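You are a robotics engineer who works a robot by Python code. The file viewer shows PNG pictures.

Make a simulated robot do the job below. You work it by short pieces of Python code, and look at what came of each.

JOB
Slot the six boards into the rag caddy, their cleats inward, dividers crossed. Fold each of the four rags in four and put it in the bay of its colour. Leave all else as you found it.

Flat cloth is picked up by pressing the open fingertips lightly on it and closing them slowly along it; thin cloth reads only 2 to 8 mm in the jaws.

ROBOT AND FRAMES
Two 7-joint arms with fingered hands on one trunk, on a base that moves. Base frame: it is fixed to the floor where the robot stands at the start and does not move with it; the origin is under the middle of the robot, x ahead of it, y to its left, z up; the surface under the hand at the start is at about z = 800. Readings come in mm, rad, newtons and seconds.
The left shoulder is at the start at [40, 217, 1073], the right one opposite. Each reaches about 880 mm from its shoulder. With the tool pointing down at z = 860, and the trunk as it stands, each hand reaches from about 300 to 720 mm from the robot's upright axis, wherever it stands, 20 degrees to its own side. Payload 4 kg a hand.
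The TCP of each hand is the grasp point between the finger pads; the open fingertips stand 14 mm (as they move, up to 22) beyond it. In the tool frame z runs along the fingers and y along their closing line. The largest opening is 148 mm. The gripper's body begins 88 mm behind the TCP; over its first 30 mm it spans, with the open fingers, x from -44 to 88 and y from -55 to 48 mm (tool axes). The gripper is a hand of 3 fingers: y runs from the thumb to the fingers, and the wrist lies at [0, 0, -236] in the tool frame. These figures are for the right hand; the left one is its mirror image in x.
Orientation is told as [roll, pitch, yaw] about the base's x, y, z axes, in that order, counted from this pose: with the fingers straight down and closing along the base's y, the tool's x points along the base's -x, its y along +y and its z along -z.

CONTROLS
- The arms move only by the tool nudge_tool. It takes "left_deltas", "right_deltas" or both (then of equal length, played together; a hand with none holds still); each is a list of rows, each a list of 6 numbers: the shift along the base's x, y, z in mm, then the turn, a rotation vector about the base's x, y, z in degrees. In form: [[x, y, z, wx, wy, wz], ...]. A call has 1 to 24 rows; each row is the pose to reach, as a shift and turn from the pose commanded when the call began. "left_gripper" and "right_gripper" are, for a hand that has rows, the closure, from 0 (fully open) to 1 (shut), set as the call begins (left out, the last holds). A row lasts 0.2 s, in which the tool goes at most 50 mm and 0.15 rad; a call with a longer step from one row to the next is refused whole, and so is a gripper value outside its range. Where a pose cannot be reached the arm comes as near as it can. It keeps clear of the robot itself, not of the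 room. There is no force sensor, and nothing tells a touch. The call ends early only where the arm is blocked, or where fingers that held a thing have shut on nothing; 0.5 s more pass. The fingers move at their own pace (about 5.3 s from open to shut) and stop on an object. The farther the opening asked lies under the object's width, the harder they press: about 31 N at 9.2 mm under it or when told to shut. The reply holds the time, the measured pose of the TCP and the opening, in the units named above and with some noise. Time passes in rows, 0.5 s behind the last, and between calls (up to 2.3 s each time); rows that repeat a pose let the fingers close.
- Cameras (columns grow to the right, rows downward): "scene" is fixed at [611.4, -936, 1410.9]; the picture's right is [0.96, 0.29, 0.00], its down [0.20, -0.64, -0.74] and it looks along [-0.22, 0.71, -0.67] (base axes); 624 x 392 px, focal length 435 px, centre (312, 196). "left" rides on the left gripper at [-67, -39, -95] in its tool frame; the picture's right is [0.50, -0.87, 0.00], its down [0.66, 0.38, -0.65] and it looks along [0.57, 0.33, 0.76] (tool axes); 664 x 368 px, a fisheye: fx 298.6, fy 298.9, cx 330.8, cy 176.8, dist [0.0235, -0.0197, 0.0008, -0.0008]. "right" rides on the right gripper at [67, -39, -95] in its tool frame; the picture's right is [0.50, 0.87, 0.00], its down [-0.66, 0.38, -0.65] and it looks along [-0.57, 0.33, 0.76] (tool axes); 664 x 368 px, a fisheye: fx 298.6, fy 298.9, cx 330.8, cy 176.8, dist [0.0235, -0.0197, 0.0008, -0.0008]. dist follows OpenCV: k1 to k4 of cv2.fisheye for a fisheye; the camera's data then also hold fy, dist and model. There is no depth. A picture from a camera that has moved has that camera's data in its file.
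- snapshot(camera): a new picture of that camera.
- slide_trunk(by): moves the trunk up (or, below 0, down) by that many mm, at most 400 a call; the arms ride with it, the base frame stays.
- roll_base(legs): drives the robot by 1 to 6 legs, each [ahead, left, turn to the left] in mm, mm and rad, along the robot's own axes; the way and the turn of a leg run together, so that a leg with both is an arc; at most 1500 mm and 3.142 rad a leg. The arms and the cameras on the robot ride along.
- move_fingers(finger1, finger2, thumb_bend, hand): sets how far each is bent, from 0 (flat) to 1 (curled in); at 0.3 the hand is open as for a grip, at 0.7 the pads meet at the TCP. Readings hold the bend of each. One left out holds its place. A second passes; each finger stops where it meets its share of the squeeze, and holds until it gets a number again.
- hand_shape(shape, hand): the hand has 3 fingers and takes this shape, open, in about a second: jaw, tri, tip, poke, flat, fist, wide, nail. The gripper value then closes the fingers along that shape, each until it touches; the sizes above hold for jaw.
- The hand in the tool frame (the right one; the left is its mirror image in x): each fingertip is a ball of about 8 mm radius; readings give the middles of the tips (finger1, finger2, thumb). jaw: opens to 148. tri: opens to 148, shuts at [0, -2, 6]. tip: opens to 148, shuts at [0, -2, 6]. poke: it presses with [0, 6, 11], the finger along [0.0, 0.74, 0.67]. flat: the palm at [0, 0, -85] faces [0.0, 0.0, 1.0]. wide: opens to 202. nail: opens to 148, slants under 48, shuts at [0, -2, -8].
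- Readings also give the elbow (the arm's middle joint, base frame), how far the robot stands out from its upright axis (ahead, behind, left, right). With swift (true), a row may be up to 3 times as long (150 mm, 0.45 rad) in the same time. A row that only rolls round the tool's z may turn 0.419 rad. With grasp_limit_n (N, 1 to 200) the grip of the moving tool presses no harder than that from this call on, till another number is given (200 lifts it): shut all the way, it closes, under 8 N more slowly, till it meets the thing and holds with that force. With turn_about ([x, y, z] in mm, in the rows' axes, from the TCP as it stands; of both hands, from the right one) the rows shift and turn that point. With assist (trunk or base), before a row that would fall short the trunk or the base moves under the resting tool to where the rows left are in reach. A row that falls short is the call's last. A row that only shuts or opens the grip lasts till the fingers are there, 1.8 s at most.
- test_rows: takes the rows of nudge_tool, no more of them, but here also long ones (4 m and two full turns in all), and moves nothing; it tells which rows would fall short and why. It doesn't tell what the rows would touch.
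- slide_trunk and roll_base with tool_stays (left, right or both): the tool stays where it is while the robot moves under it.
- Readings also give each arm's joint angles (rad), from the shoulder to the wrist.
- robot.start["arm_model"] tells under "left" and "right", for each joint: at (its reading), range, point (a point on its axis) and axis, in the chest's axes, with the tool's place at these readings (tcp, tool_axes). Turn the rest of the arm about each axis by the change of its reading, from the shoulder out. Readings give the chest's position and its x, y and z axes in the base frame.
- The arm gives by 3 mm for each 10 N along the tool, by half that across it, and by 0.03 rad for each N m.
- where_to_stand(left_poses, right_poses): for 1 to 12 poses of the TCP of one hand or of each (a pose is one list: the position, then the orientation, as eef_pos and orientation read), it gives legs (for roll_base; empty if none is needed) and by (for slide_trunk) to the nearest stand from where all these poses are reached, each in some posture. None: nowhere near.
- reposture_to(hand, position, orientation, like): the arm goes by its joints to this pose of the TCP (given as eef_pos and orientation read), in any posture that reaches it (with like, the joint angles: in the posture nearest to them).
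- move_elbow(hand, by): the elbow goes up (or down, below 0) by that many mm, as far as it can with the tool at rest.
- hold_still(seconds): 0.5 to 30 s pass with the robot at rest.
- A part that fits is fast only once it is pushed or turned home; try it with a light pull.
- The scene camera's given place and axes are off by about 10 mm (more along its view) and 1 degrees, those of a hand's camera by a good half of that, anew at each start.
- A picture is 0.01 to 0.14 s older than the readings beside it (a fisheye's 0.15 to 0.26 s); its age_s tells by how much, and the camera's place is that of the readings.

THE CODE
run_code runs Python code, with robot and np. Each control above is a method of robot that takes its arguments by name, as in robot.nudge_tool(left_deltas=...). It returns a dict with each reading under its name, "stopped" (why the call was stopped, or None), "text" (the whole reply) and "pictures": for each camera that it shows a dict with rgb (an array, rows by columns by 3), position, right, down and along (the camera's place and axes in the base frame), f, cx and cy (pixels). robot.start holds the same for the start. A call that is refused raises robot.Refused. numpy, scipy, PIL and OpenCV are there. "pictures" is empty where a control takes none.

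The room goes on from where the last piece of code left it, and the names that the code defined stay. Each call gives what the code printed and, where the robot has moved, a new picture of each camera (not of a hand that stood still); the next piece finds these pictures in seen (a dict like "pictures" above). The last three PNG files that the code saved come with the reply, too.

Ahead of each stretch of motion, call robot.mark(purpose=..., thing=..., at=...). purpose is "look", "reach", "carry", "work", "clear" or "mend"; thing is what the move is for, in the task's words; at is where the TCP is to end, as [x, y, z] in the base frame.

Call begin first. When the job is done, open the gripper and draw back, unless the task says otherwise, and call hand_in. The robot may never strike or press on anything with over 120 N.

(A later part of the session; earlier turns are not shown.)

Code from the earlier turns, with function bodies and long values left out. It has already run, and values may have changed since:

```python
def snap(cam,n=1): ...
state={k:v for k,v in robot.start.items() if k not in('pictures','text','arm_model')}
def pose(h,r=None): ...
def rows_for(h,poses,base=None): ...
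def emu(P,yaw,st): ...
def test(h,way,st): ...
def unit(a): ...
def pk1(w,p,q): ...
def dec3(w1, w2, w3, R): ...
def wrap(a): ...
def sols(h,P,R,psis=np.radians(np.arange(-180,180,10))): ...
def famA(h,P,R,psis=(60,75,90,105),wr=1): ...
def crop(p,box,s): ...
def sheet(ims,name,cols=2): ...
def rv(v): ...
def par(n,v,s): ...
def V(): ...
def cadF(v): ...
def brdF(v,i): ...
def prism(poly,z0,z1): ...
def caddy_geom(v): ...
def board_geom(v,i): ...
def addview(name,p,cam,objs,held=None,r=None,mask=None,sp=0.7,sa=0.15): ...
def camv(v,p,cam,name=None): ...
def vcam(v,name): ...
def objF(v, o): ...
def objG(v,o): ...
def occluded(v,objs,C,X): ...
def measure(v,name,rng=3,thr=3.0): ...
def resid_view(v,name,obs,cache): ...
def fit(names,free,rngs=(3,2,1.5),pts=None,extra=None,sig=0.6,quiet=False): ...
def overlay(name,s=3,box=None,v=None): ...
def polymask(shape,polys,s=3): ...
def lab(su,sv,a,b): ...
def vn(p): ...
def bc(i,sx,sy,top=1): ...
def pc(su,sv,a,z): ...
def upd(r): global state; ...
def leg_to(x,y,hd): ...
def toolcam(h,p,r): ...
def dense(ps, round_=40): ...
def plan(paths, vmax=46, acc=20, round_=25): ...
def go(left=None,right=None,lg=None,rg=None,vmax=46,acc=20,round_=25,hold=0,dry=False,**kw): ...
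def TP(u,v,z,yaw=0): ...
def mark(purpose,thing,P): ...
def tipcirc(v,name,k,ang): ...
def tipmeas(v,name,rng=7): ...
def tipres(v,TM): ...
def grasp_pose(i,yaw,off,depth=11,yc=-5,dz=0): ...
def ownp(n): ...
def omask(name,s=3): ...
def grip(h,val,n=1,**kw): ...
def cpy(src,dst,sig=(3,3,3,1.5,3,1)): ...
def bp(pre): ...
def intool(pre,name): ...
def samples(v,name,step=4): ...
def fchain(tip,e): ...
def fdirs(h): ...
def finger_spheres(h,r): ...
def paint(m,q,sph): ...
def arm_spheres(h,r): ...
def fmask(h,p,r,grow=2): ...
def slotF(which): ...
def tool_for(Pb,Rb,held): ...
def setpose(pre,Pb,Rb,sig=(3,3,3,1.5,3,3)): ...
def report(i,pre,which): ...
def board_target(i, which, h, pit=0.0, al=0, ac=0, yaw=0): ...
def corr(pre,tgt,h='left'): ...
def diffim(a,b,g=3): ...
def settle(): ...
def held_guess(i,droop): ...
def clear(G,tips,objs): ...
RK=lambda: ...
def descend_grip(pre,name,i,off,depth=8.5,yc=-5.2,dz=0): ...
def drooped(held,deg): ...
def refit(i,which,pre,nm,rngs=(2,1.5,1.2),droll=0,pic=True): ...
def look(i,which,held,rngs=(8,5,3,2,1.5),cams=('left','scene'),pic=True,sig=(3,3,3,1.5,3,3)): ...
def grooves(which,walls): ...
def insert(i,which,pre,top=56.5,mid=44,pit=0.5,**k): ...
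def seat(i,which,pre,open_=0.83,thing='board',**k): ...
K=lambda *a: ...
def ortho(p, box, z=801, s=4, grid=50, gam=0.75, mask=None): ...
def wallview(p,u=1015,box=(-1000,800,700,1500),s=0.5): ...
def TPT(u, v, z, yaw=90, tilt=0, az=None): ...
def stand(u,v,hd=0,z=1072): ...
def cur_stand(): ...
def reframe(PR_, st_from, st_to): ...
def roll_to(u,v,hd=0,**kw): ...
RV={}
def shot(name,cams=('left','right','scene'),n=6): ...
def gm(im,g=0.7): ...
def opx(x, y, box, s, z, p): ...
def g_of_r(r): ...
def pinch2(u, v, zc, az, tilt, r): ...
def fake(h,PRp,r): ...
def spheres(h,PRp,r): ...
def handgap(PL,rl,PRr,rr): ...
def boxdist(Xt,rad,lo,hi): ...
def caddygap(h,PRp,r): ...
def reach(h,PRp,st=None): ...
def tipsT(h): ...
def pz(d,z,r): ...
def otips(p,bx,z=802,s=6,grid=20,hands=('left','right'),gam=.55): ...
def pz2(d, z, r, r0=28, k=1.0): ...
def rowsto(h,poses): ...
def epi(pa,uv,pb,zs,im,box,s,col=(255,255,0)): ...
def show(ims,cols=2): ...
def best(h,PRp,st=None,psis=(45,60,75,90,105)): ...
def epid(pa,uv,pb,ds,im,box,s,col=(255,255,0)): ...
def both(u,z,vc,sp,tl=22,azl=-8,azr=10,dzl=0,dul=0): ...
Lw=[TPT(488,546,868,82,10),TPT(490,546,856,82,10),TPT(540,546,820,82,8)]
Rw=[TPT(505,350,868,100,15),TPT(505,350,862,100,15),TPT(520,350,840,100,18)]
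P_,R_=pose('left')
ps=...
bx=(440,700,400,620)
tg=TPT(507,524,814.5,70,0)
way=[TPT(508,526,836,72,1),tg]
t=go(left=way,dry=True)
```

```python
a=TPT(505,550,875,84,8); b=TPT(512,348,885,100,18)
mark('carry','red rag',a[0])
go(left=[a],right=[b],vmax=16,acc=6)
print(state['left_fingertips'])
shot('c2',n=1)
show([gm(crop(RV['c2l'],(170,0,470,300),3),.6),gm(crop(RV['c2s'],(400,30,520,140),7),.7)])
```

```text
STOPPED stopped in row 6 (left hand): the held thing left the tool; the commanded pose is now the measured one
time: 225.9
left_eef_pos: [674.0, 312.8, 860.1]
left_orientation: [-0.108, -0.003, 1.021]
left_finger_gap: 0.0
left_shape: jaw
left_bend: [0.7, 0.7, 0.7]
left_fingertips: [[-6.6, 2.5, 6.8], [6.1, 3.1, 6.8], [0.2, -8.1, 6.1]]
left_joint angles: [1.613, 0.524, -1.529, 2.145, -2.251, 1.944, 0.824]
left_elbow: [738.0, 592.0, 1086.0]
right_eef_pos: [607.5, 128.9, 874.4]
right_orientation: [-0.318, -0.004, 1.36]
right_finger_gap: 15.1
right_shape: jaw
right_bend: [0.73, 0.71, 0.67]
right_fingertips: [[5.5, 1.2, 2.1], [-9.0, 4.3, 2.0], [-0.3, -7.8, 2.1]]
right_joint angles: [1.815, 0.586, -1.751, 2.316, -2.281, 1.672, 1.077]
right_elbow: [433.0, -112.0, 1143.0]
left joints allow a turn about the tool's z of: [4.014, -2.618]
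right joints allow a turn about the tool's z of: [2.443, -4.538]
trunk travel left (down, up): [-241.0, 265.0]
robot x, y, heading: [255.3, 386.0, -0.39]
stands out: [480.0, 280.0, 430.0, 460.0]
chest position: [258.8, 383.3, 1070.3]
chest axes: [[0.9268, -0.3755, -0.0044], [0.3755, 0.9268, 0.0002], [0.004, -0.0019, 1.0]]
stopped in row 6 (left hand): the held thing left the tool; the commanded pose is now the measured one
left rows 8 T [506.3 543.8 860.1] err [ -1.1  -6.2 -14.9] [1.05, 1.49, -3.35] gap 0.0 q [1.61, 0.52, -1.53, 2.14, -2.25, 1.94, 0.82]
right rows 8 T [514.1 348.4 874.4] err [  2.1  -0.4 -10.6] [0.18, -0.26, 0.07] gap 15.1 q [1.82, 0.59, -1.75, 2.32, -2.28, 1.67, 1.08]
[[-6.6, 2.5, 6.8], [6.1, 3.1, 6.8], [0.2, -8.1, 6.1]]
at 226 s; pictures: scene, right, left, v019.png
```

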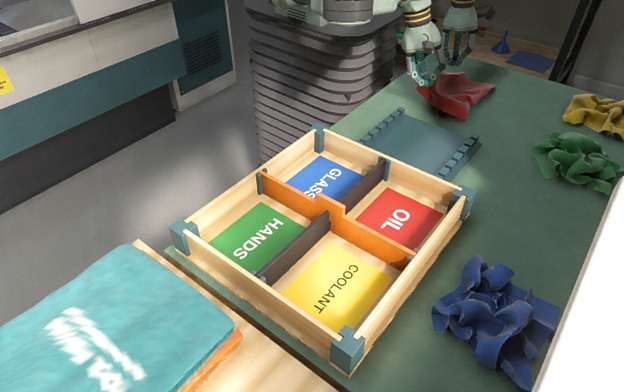

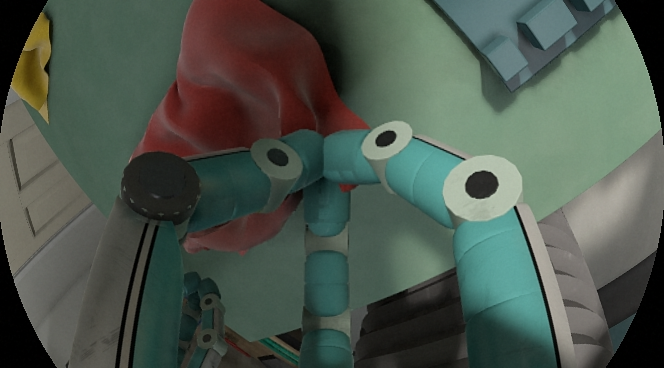

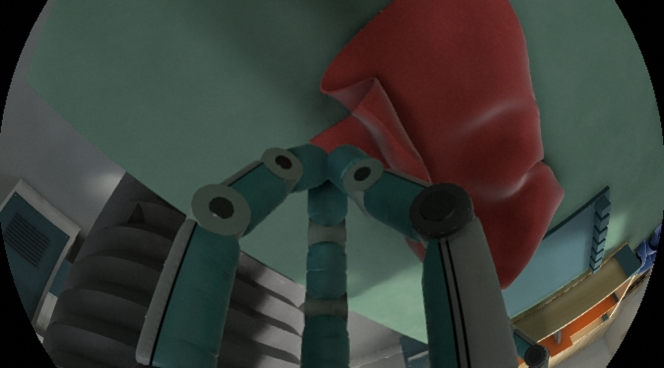

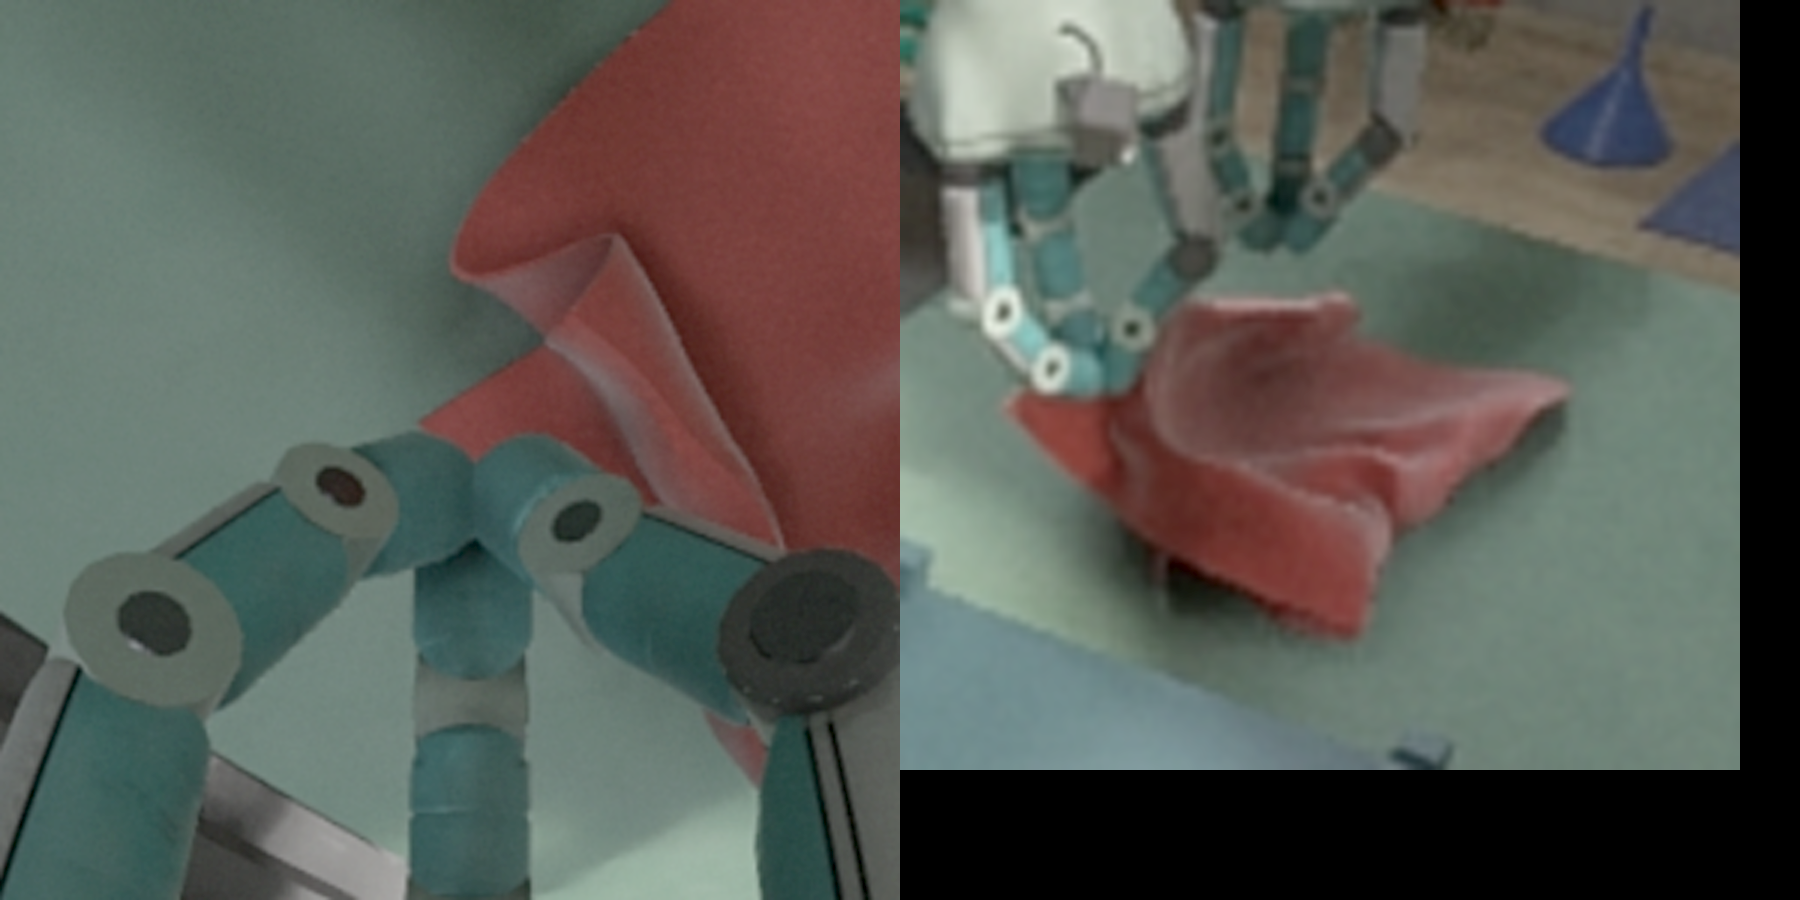

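```python
tg=TPT(508,528,846,80,6)
mark('mend','red rag',tg[0])
go(left=[tg],lg=g_of_r(24),vmax=8,acc=4,hold=1)
settle(); print(state['left_fingertips'],state['left_finger_gap'])
shot('c3',n=4)
bx=(470,580,460,580)
show([gm(crop(RV['c3l'],(220,40,460,280),3),.55),otips(RV['c3l'],bx,s=6),otips(RV['c2l'],bx,s=6),otips(RV['c3r'],bx,s=6)])
```

```text
left rows 5 T [507.9 528.1 846.2] err [-0.1  0.1  0.2] [0.11, -0.15, 0.13] gap 31.9 q [1.58, 0.48, -1.55, 2.12, -2.28, 1.93, 0.84]
[[-20.9, 11.7, 6.5], [21.4, 12.6, 6.2], [-0.5, -23.7, 6.1]] 31.9
at 228 s; pictures: scene, left, v020.png
```

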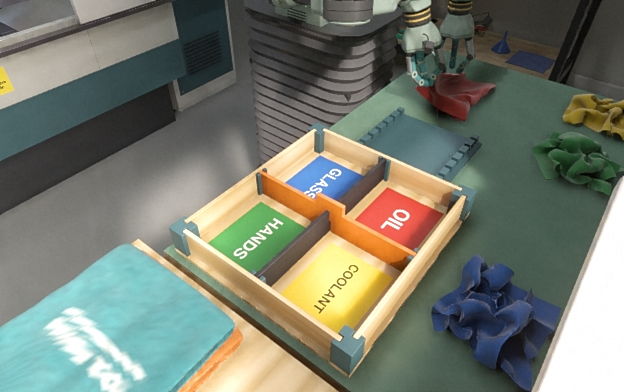

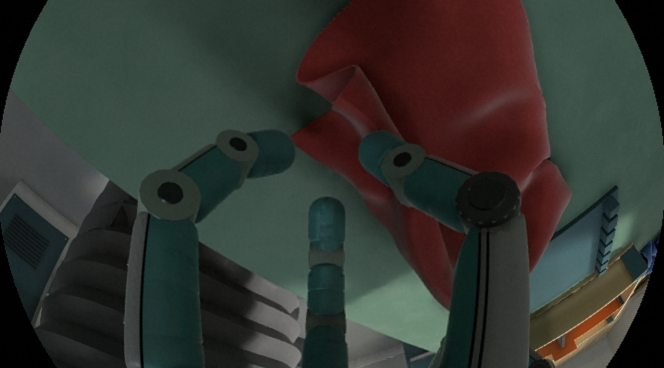

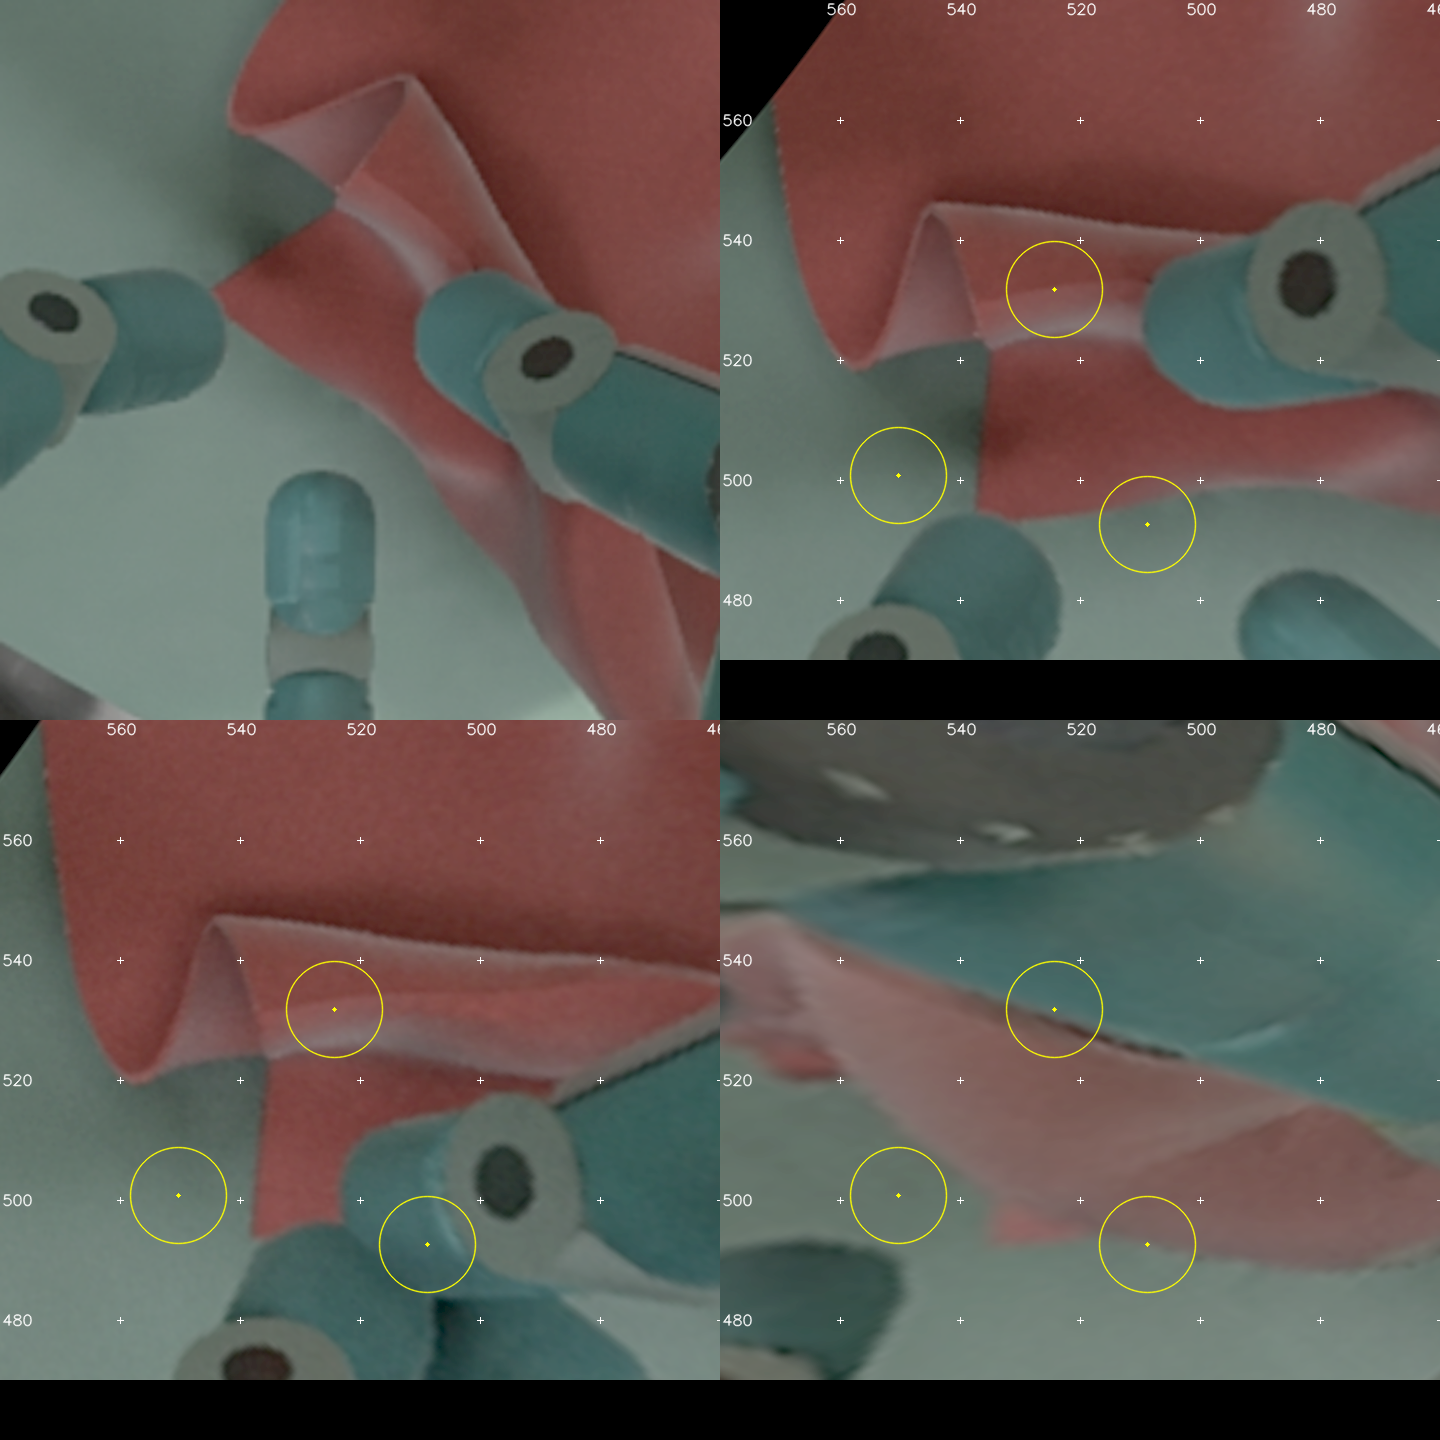

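```python
p3=camv(V(),snap('scene',12),'scene')
show([gm(crop(RV['a8l'],(380,260,480,360),8),.5),gm(crop(RV['a9l'],(330,280,430,368),8),.5),gm(crop(RV['a9s'],(480,40,540,100),13),.8),gm(crop(RV['b3s'],(480,40,540,100),13),.8)])
```

```text
at 228 s; pictures: v021.png
```

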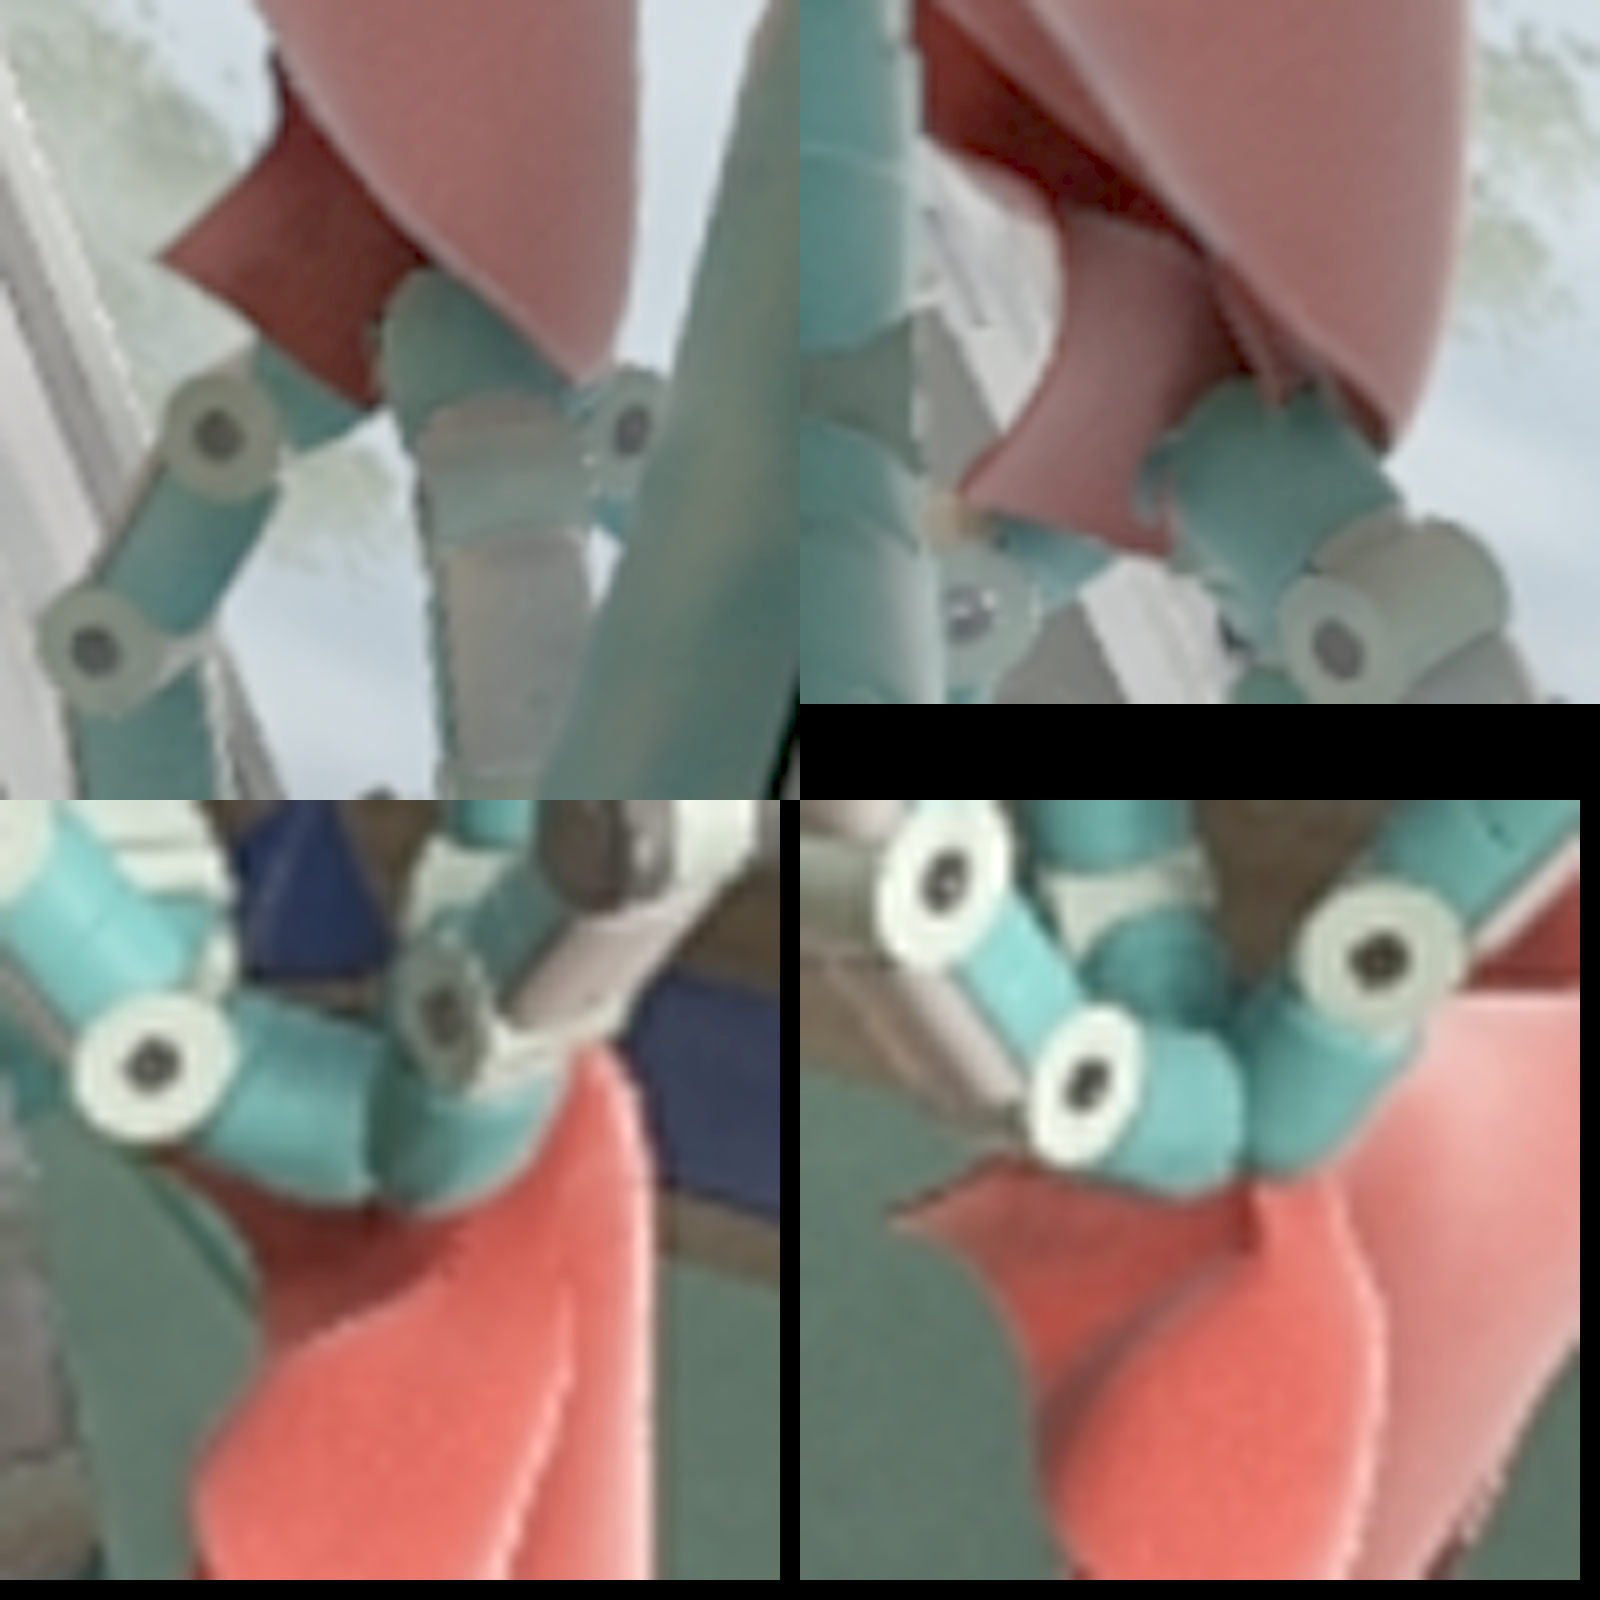

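```python
r_=30
A=pinch2(507,503,830,0,24,r_); B=pinch2(507,503,809.2,0,24,r_)
Cc=pinch2(462,510,809.2,0,18,r_); D=pinch2(452,512,809.2,0,0,r_)
t=go(left=[A,B,Cc,D],dry=True)
if 'every row' in t:
    mark('mend','red rag',B[0])
    go(left=[A,B],lg=g_of_r(r_),vmax=18,acc=7,round_=8); print(tipsT('left'))
    shot('c4',cams=('left',),n=1)
    mark('mend','red rag',D[0])
    go(left=[Cc,D],vmax=14,acc=6,round_=3); print(tipsT('left'),state['left_fingertips'])
    shot('c5',cams=('left',),n=2)
    bx=(430,580,440,590)
    show([otips(RV['c5l'],bx,s=5),gm(crop(RV['c5l'],(200,20,500,280),3),.55),gm(crop(RV['c4l'],(200,20,500,280),3),.55)])
```

```text
8 rows; every row is in reach
left fingertips at the last pose, as now bent (base frame): [[623.0, 322.0, 809.0], [607.0, 283.0, 809.0], [648.0, 289.0, 809.0]]
left rows 10 T [518.3 503.1 821.3] err [0.  0.1 0.5] [0.0, 0.3, -0.47] gap 43.7 q [1.6, 0.37, -1.72, 2.27, -2.66, 1.93, 1.29]
[[507.  528.1 809.9]
 [507.  476.7 810.2]
 [548.4 502.6 828.3]]
left rows 13 T [467.8 511.7 815.9] err [ 0.6 -0.5  0.7] [-0.11, -0.27, 0.05] gap 45.4 q [1.52, 0.42, -1.57, 2.15, -2.26, 1.92, 1.1]
[[452.  537.5 810.2]
 [453.2 485.2 810. ]
 [498.8 512.1 810.4]] [[-25.8, 15.8, 5.6], [26.5, 14.6, 5.8], [-0.3, -31.0, 5.7]]
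at 234 s; pictures: scene, left, v022.png
```

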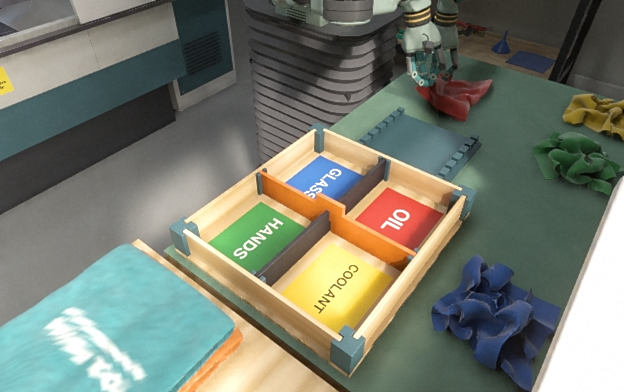

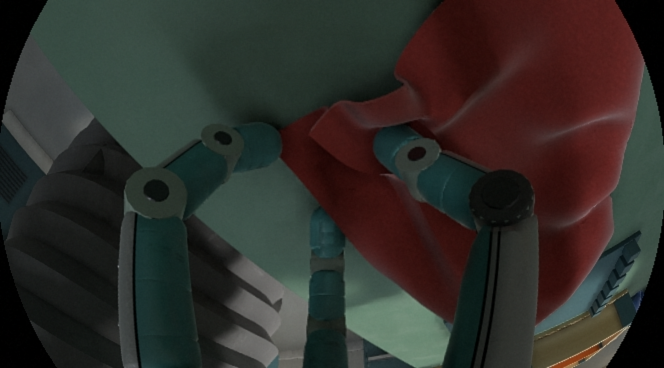

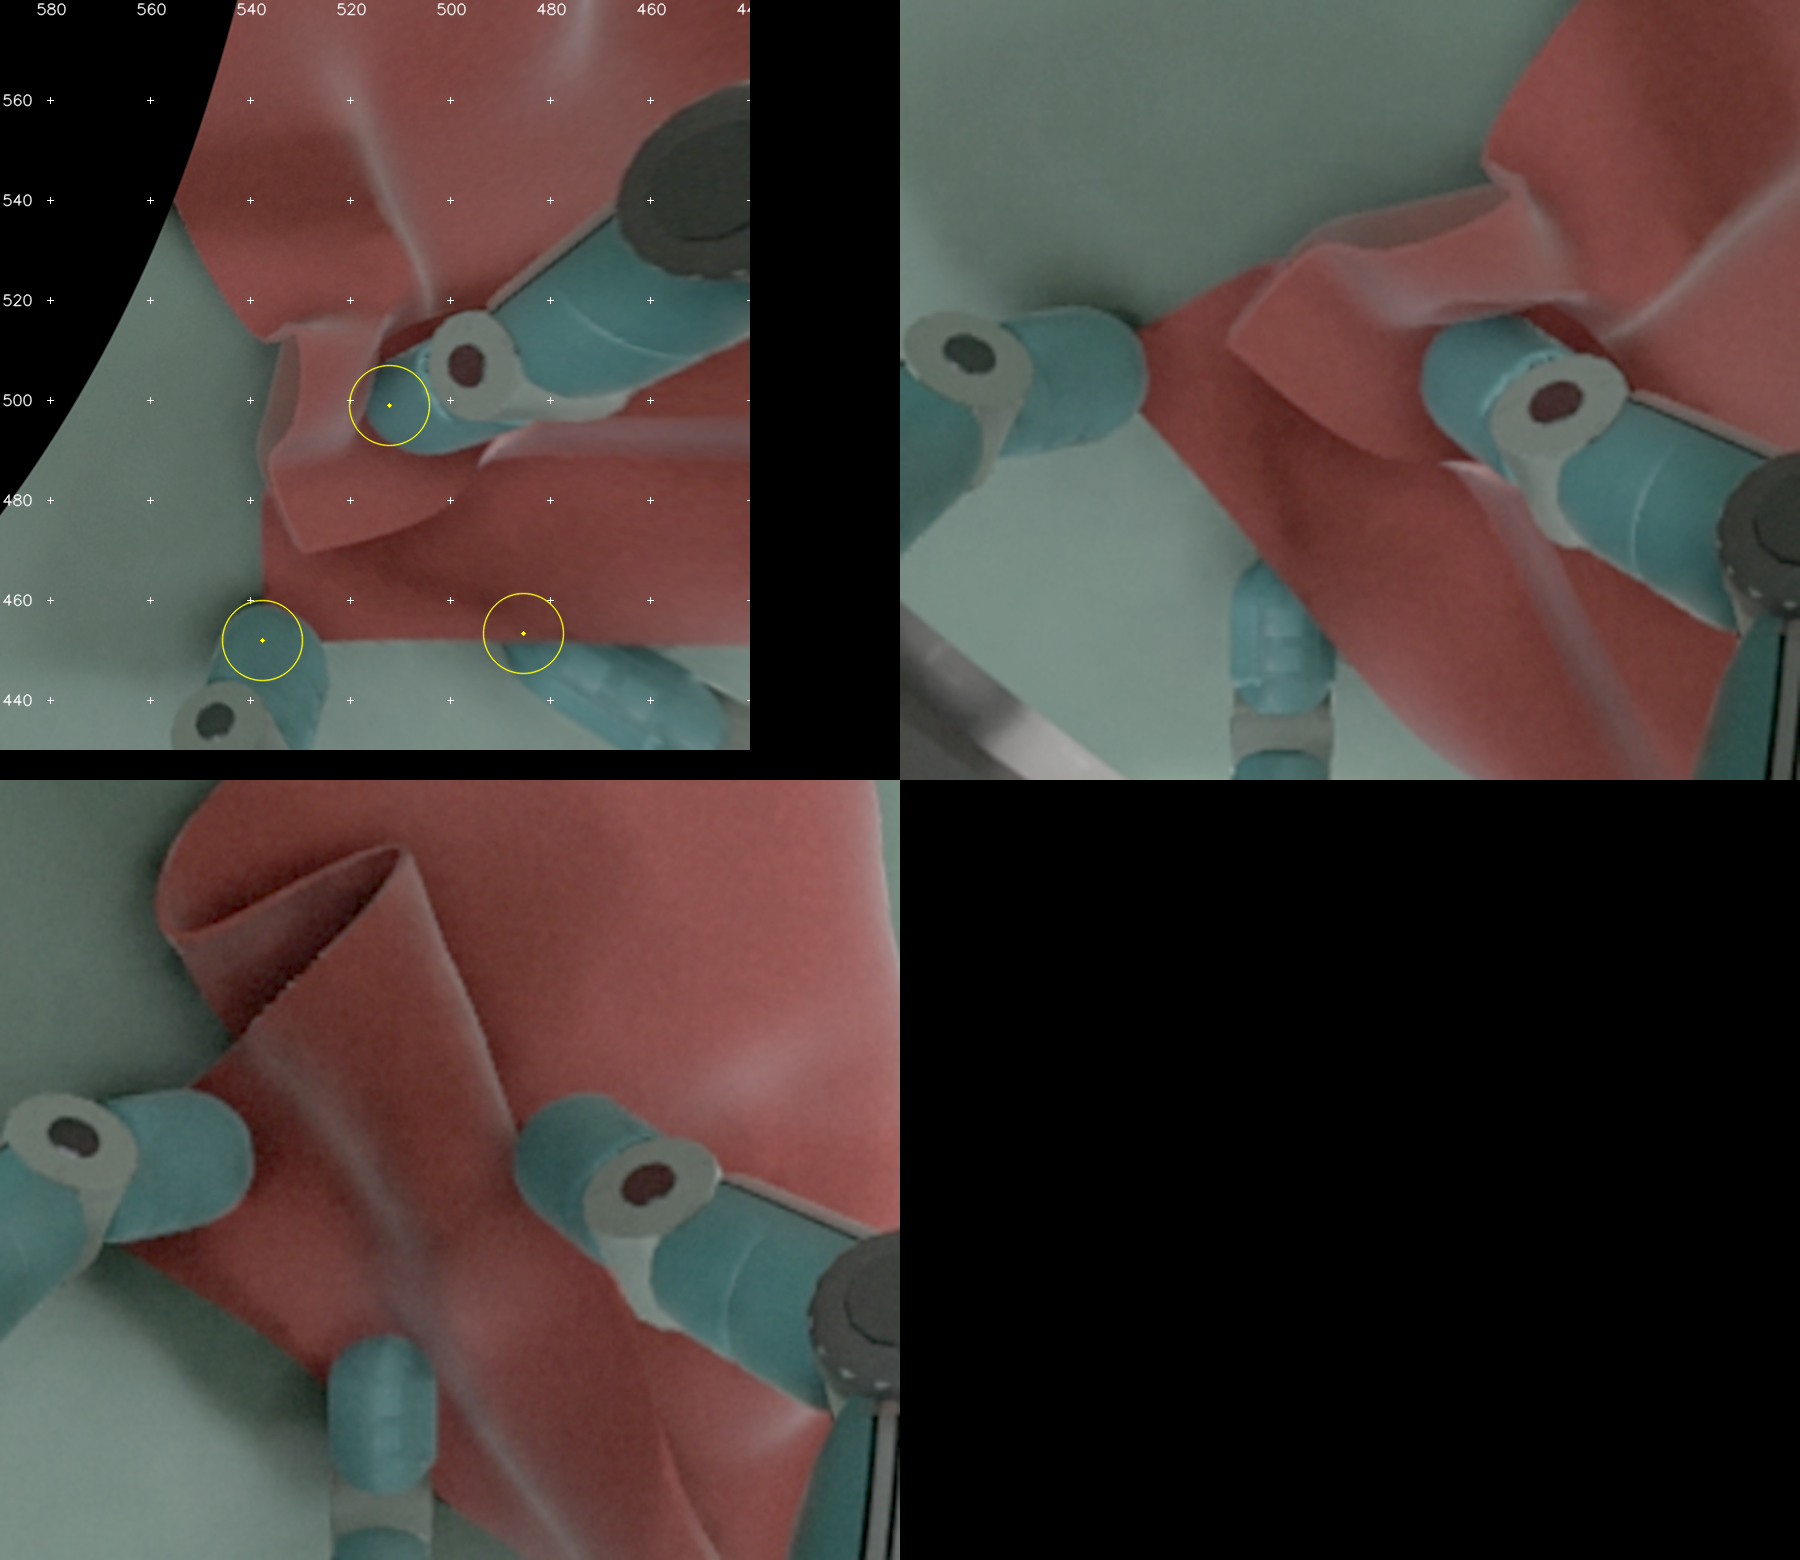

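```python
mark('mend','red rag',state['left_eef_pos'])
r=upd(robot.move_fingers(thumb_bend=0.38,hand='left')); print(tipsT('left'),state['left_fingertips'],state['left_bend'])
shot('c6',cams=('left','scene'),n=2)
bx=(430,580,440,590)
show([otips(RV['c6l'],bx,s=5),gm(crop(RV['c6l'],(200,0,530,280),3),.55)])
```

```text
[[450.9 538.2 809.9]
 [452.4 485.5 810.1]
 [532.7 512.1 810.1]] [[-26.2, 15.9, 6.0], [26.5, 14.6, 5.8], [0.1, -65.8, 5.9]] [0.58, 0.58, 0.41]
scaled 0.96
at 235 s; pictures: scene, left, v023.png
```

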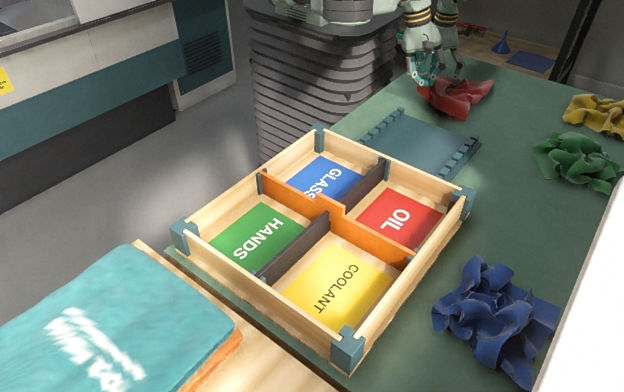

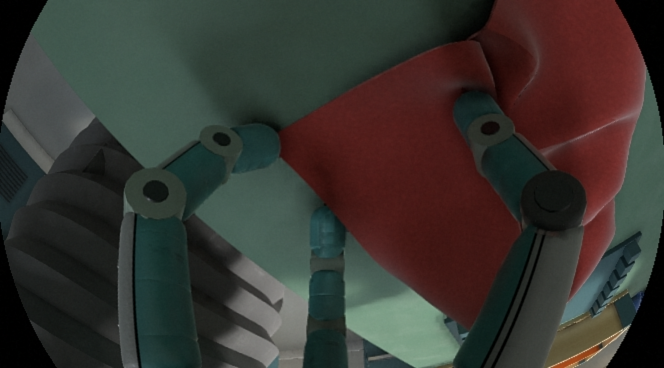

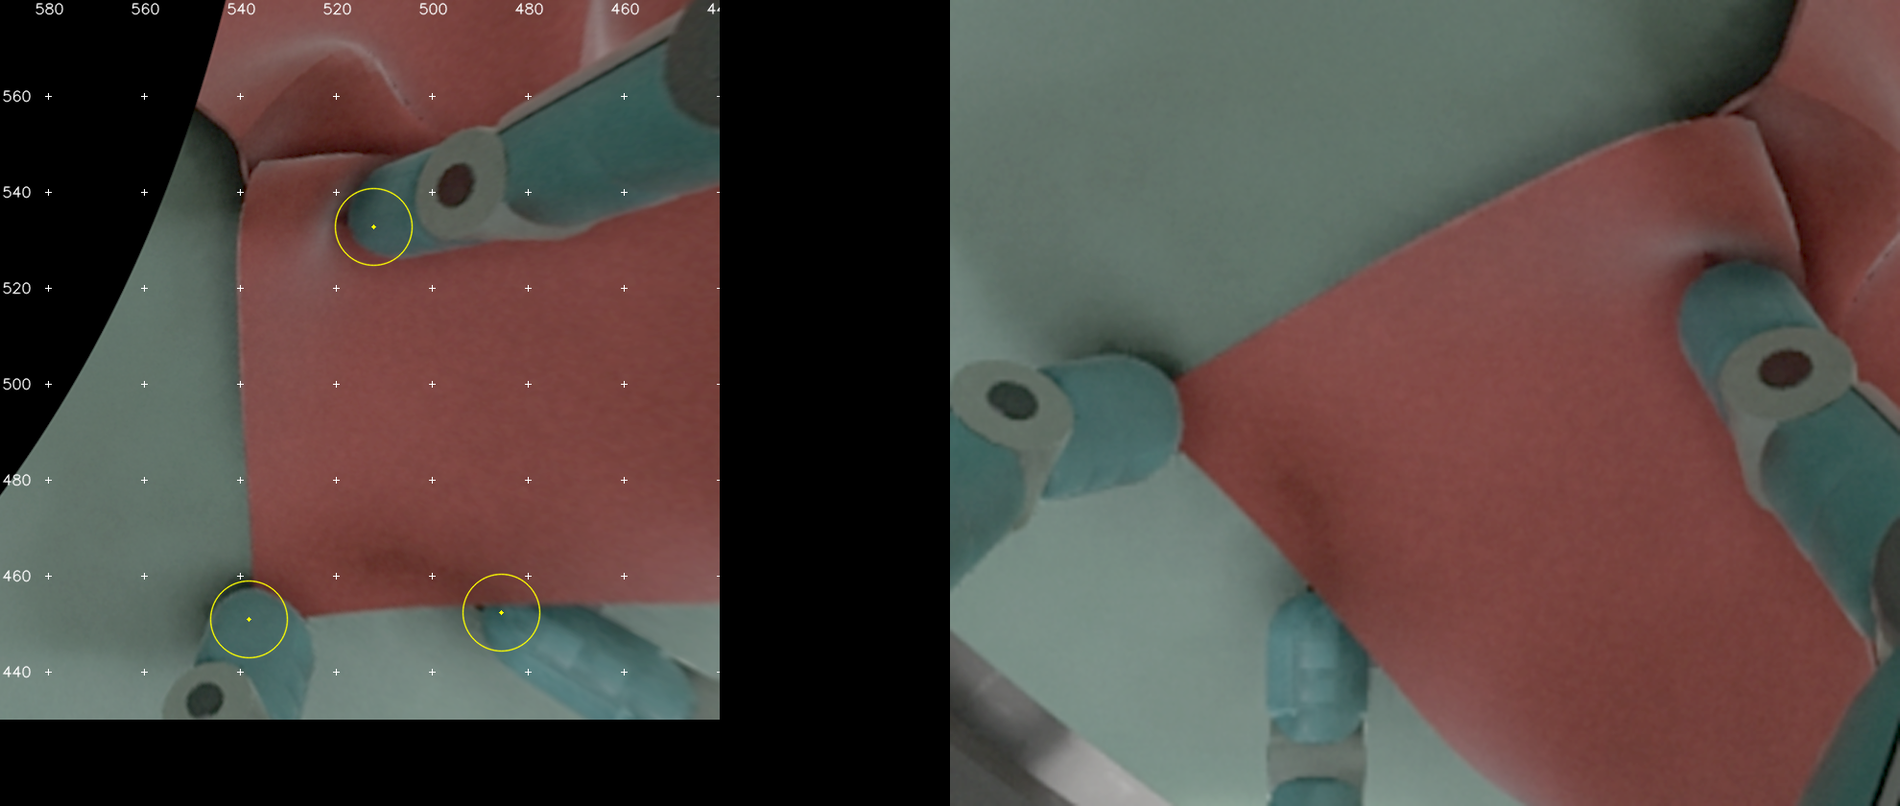

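```python
P_,R_=pose('left')
tg=TPT(478,503,815,90,0)
mark('mend','red rag',tg[0])
go(left=[(P_+[0,0,16],R_)],vmax=10,acc=6)
go(left=[TPT(478,503,834,90,0)],lg=g_of_r(31),vmax=6,acc=4,hold=6)
go(left=[tg],vmax=10,acc=6); print(tipsT('left'),state['left_fingertips'])
shot('c7',cams=('left',),n=1)
grip('left',1.0)
print(state['left_bend'])
shot('c8',cams=('left',),n=1)
show([gm(crop(RV['c7l'],(200,20,500,280),3),.55),gm(crop(RV['c8l'],(200,20,500,280),3),.55)])
```

```text
left rows 3 T [466.8 511.8 831.1] err [-0.2 -0.2 -0.8] [-0.18, 0.01, -0.11] gap 73.0 q [1.54, 0.42, -1.55, 2.15, -2.22, 1.94, 1.1]
left rows 10 T [478.2 502.8 833.4] err [ 0.1 -0.3 -0.6] [0.33, 0.05, 0.05] gap 46.1 q [1.56, 0.39, -1.55, 2.09, -2.21, 1.94, 1.06]
left rows 3 T [477.9 503.6 815.7] err [0.1 0.5 0.7] [-0.15, -0.06, 0.05] gap 46.1 q [1.52, 0.4, -1.57, 2.1, -2.24, 1.92, 1.08]
[[463.3 530.4 809.4]
 [462.9 477.  809.9]
 [509.  503.3 810.4]] [[-26.9, 14.6, 6.2], [26.5, 15.0, 5.8], [0.3, -31.1, 5.4]]
gap 0.0 [[-9.4, 2.6, 5.8], [6.2, 5.3, 7.1], [-0.1, -7.9, 7.7]] [476.8 502.6 817.7]
[0.7, 0.69, 0.7]
at 242 s; pictures: scene, left, v024.png
```

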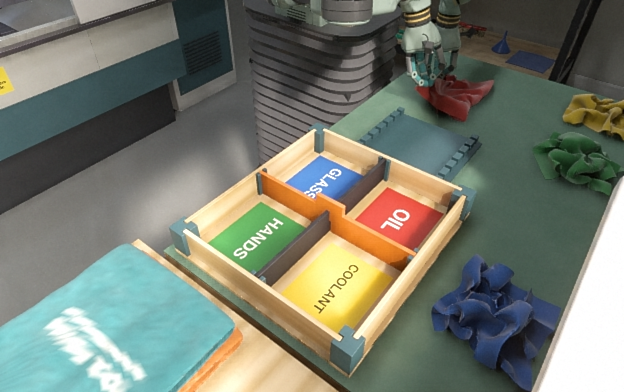

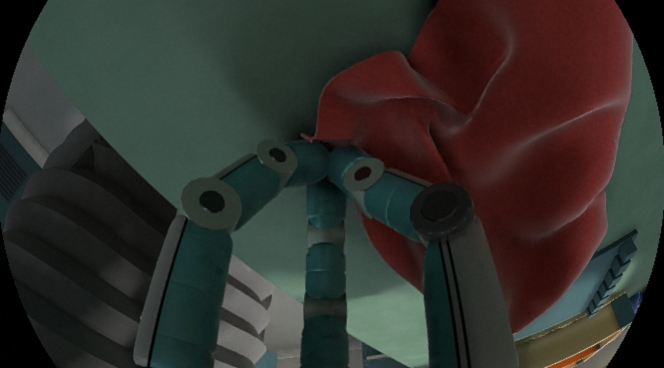

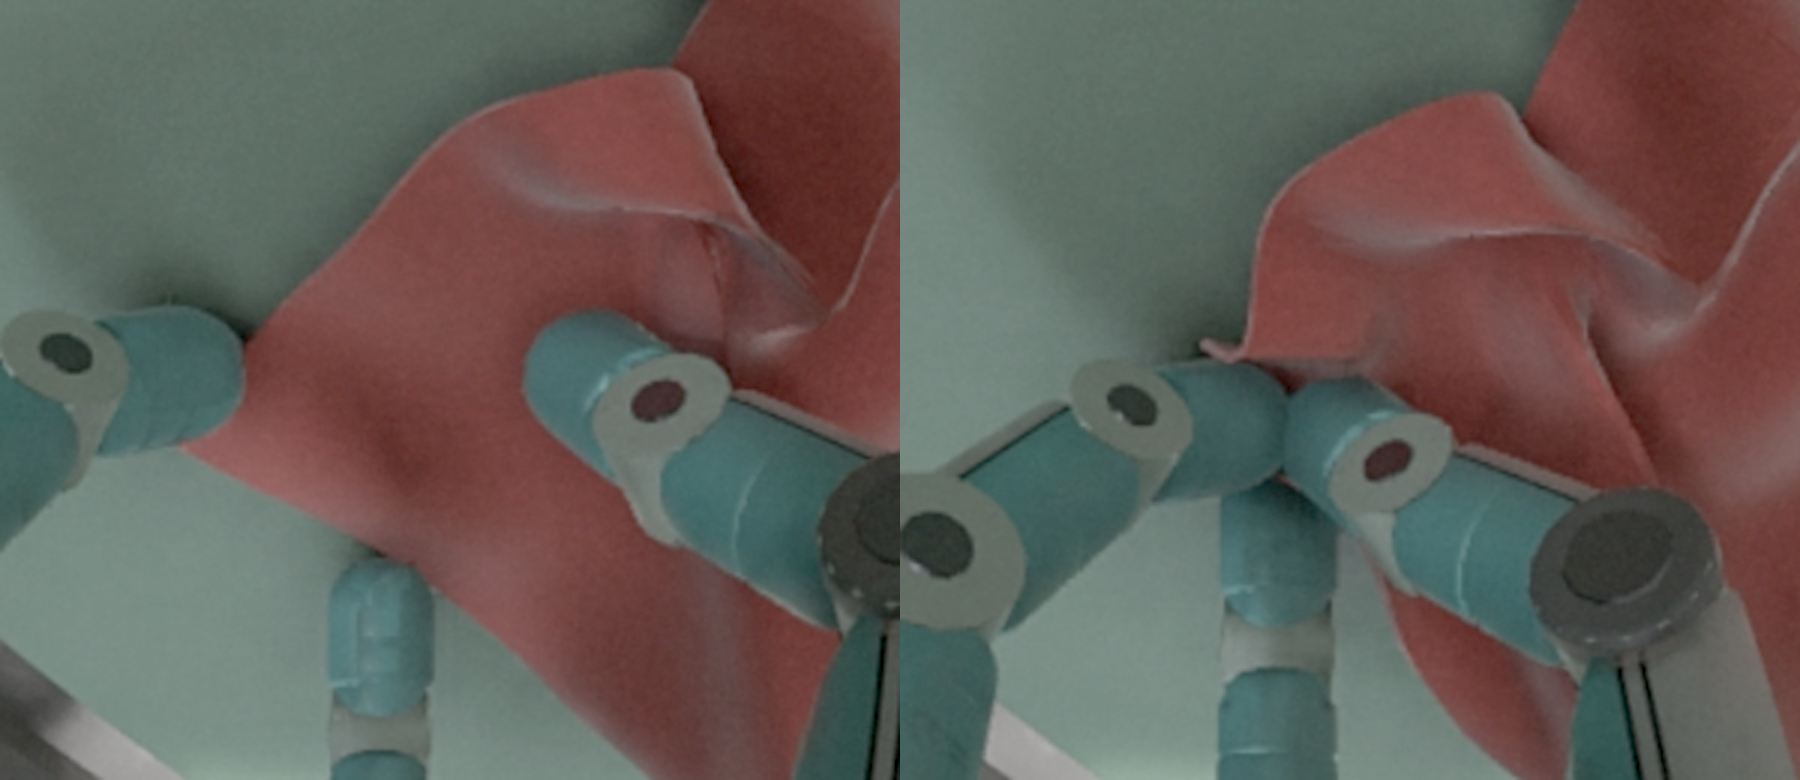

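```python
a=TPT(482,520,865,88,4)
mark('carry','red rag',a[0])
go(left=[a],vmax=12,acc=4)
print(state['left_fingertips'])
shot('c9',n=1)
show([gm(crop(RV['c9l'],(170,0,470,300),3),.6),gm(crop(RV['c9s'],(400,30,520,140),7),.7)])
```

```text
left rows 7 T [483.5 521.2 862.3] err [ 1.8  0.6 -2.7] [0.14, -0.39, 0.04] gap 0.0 q [1.63, 0.44, -1.54, 2.16, -2.21, 1.96, 1.04]
[[-9.4, 2.6, 5.8], [6.2, 5.3, 7.1], [0.2, -8.1, 5.9]]
at 245 s; pictures: scene, left, v025.png
```

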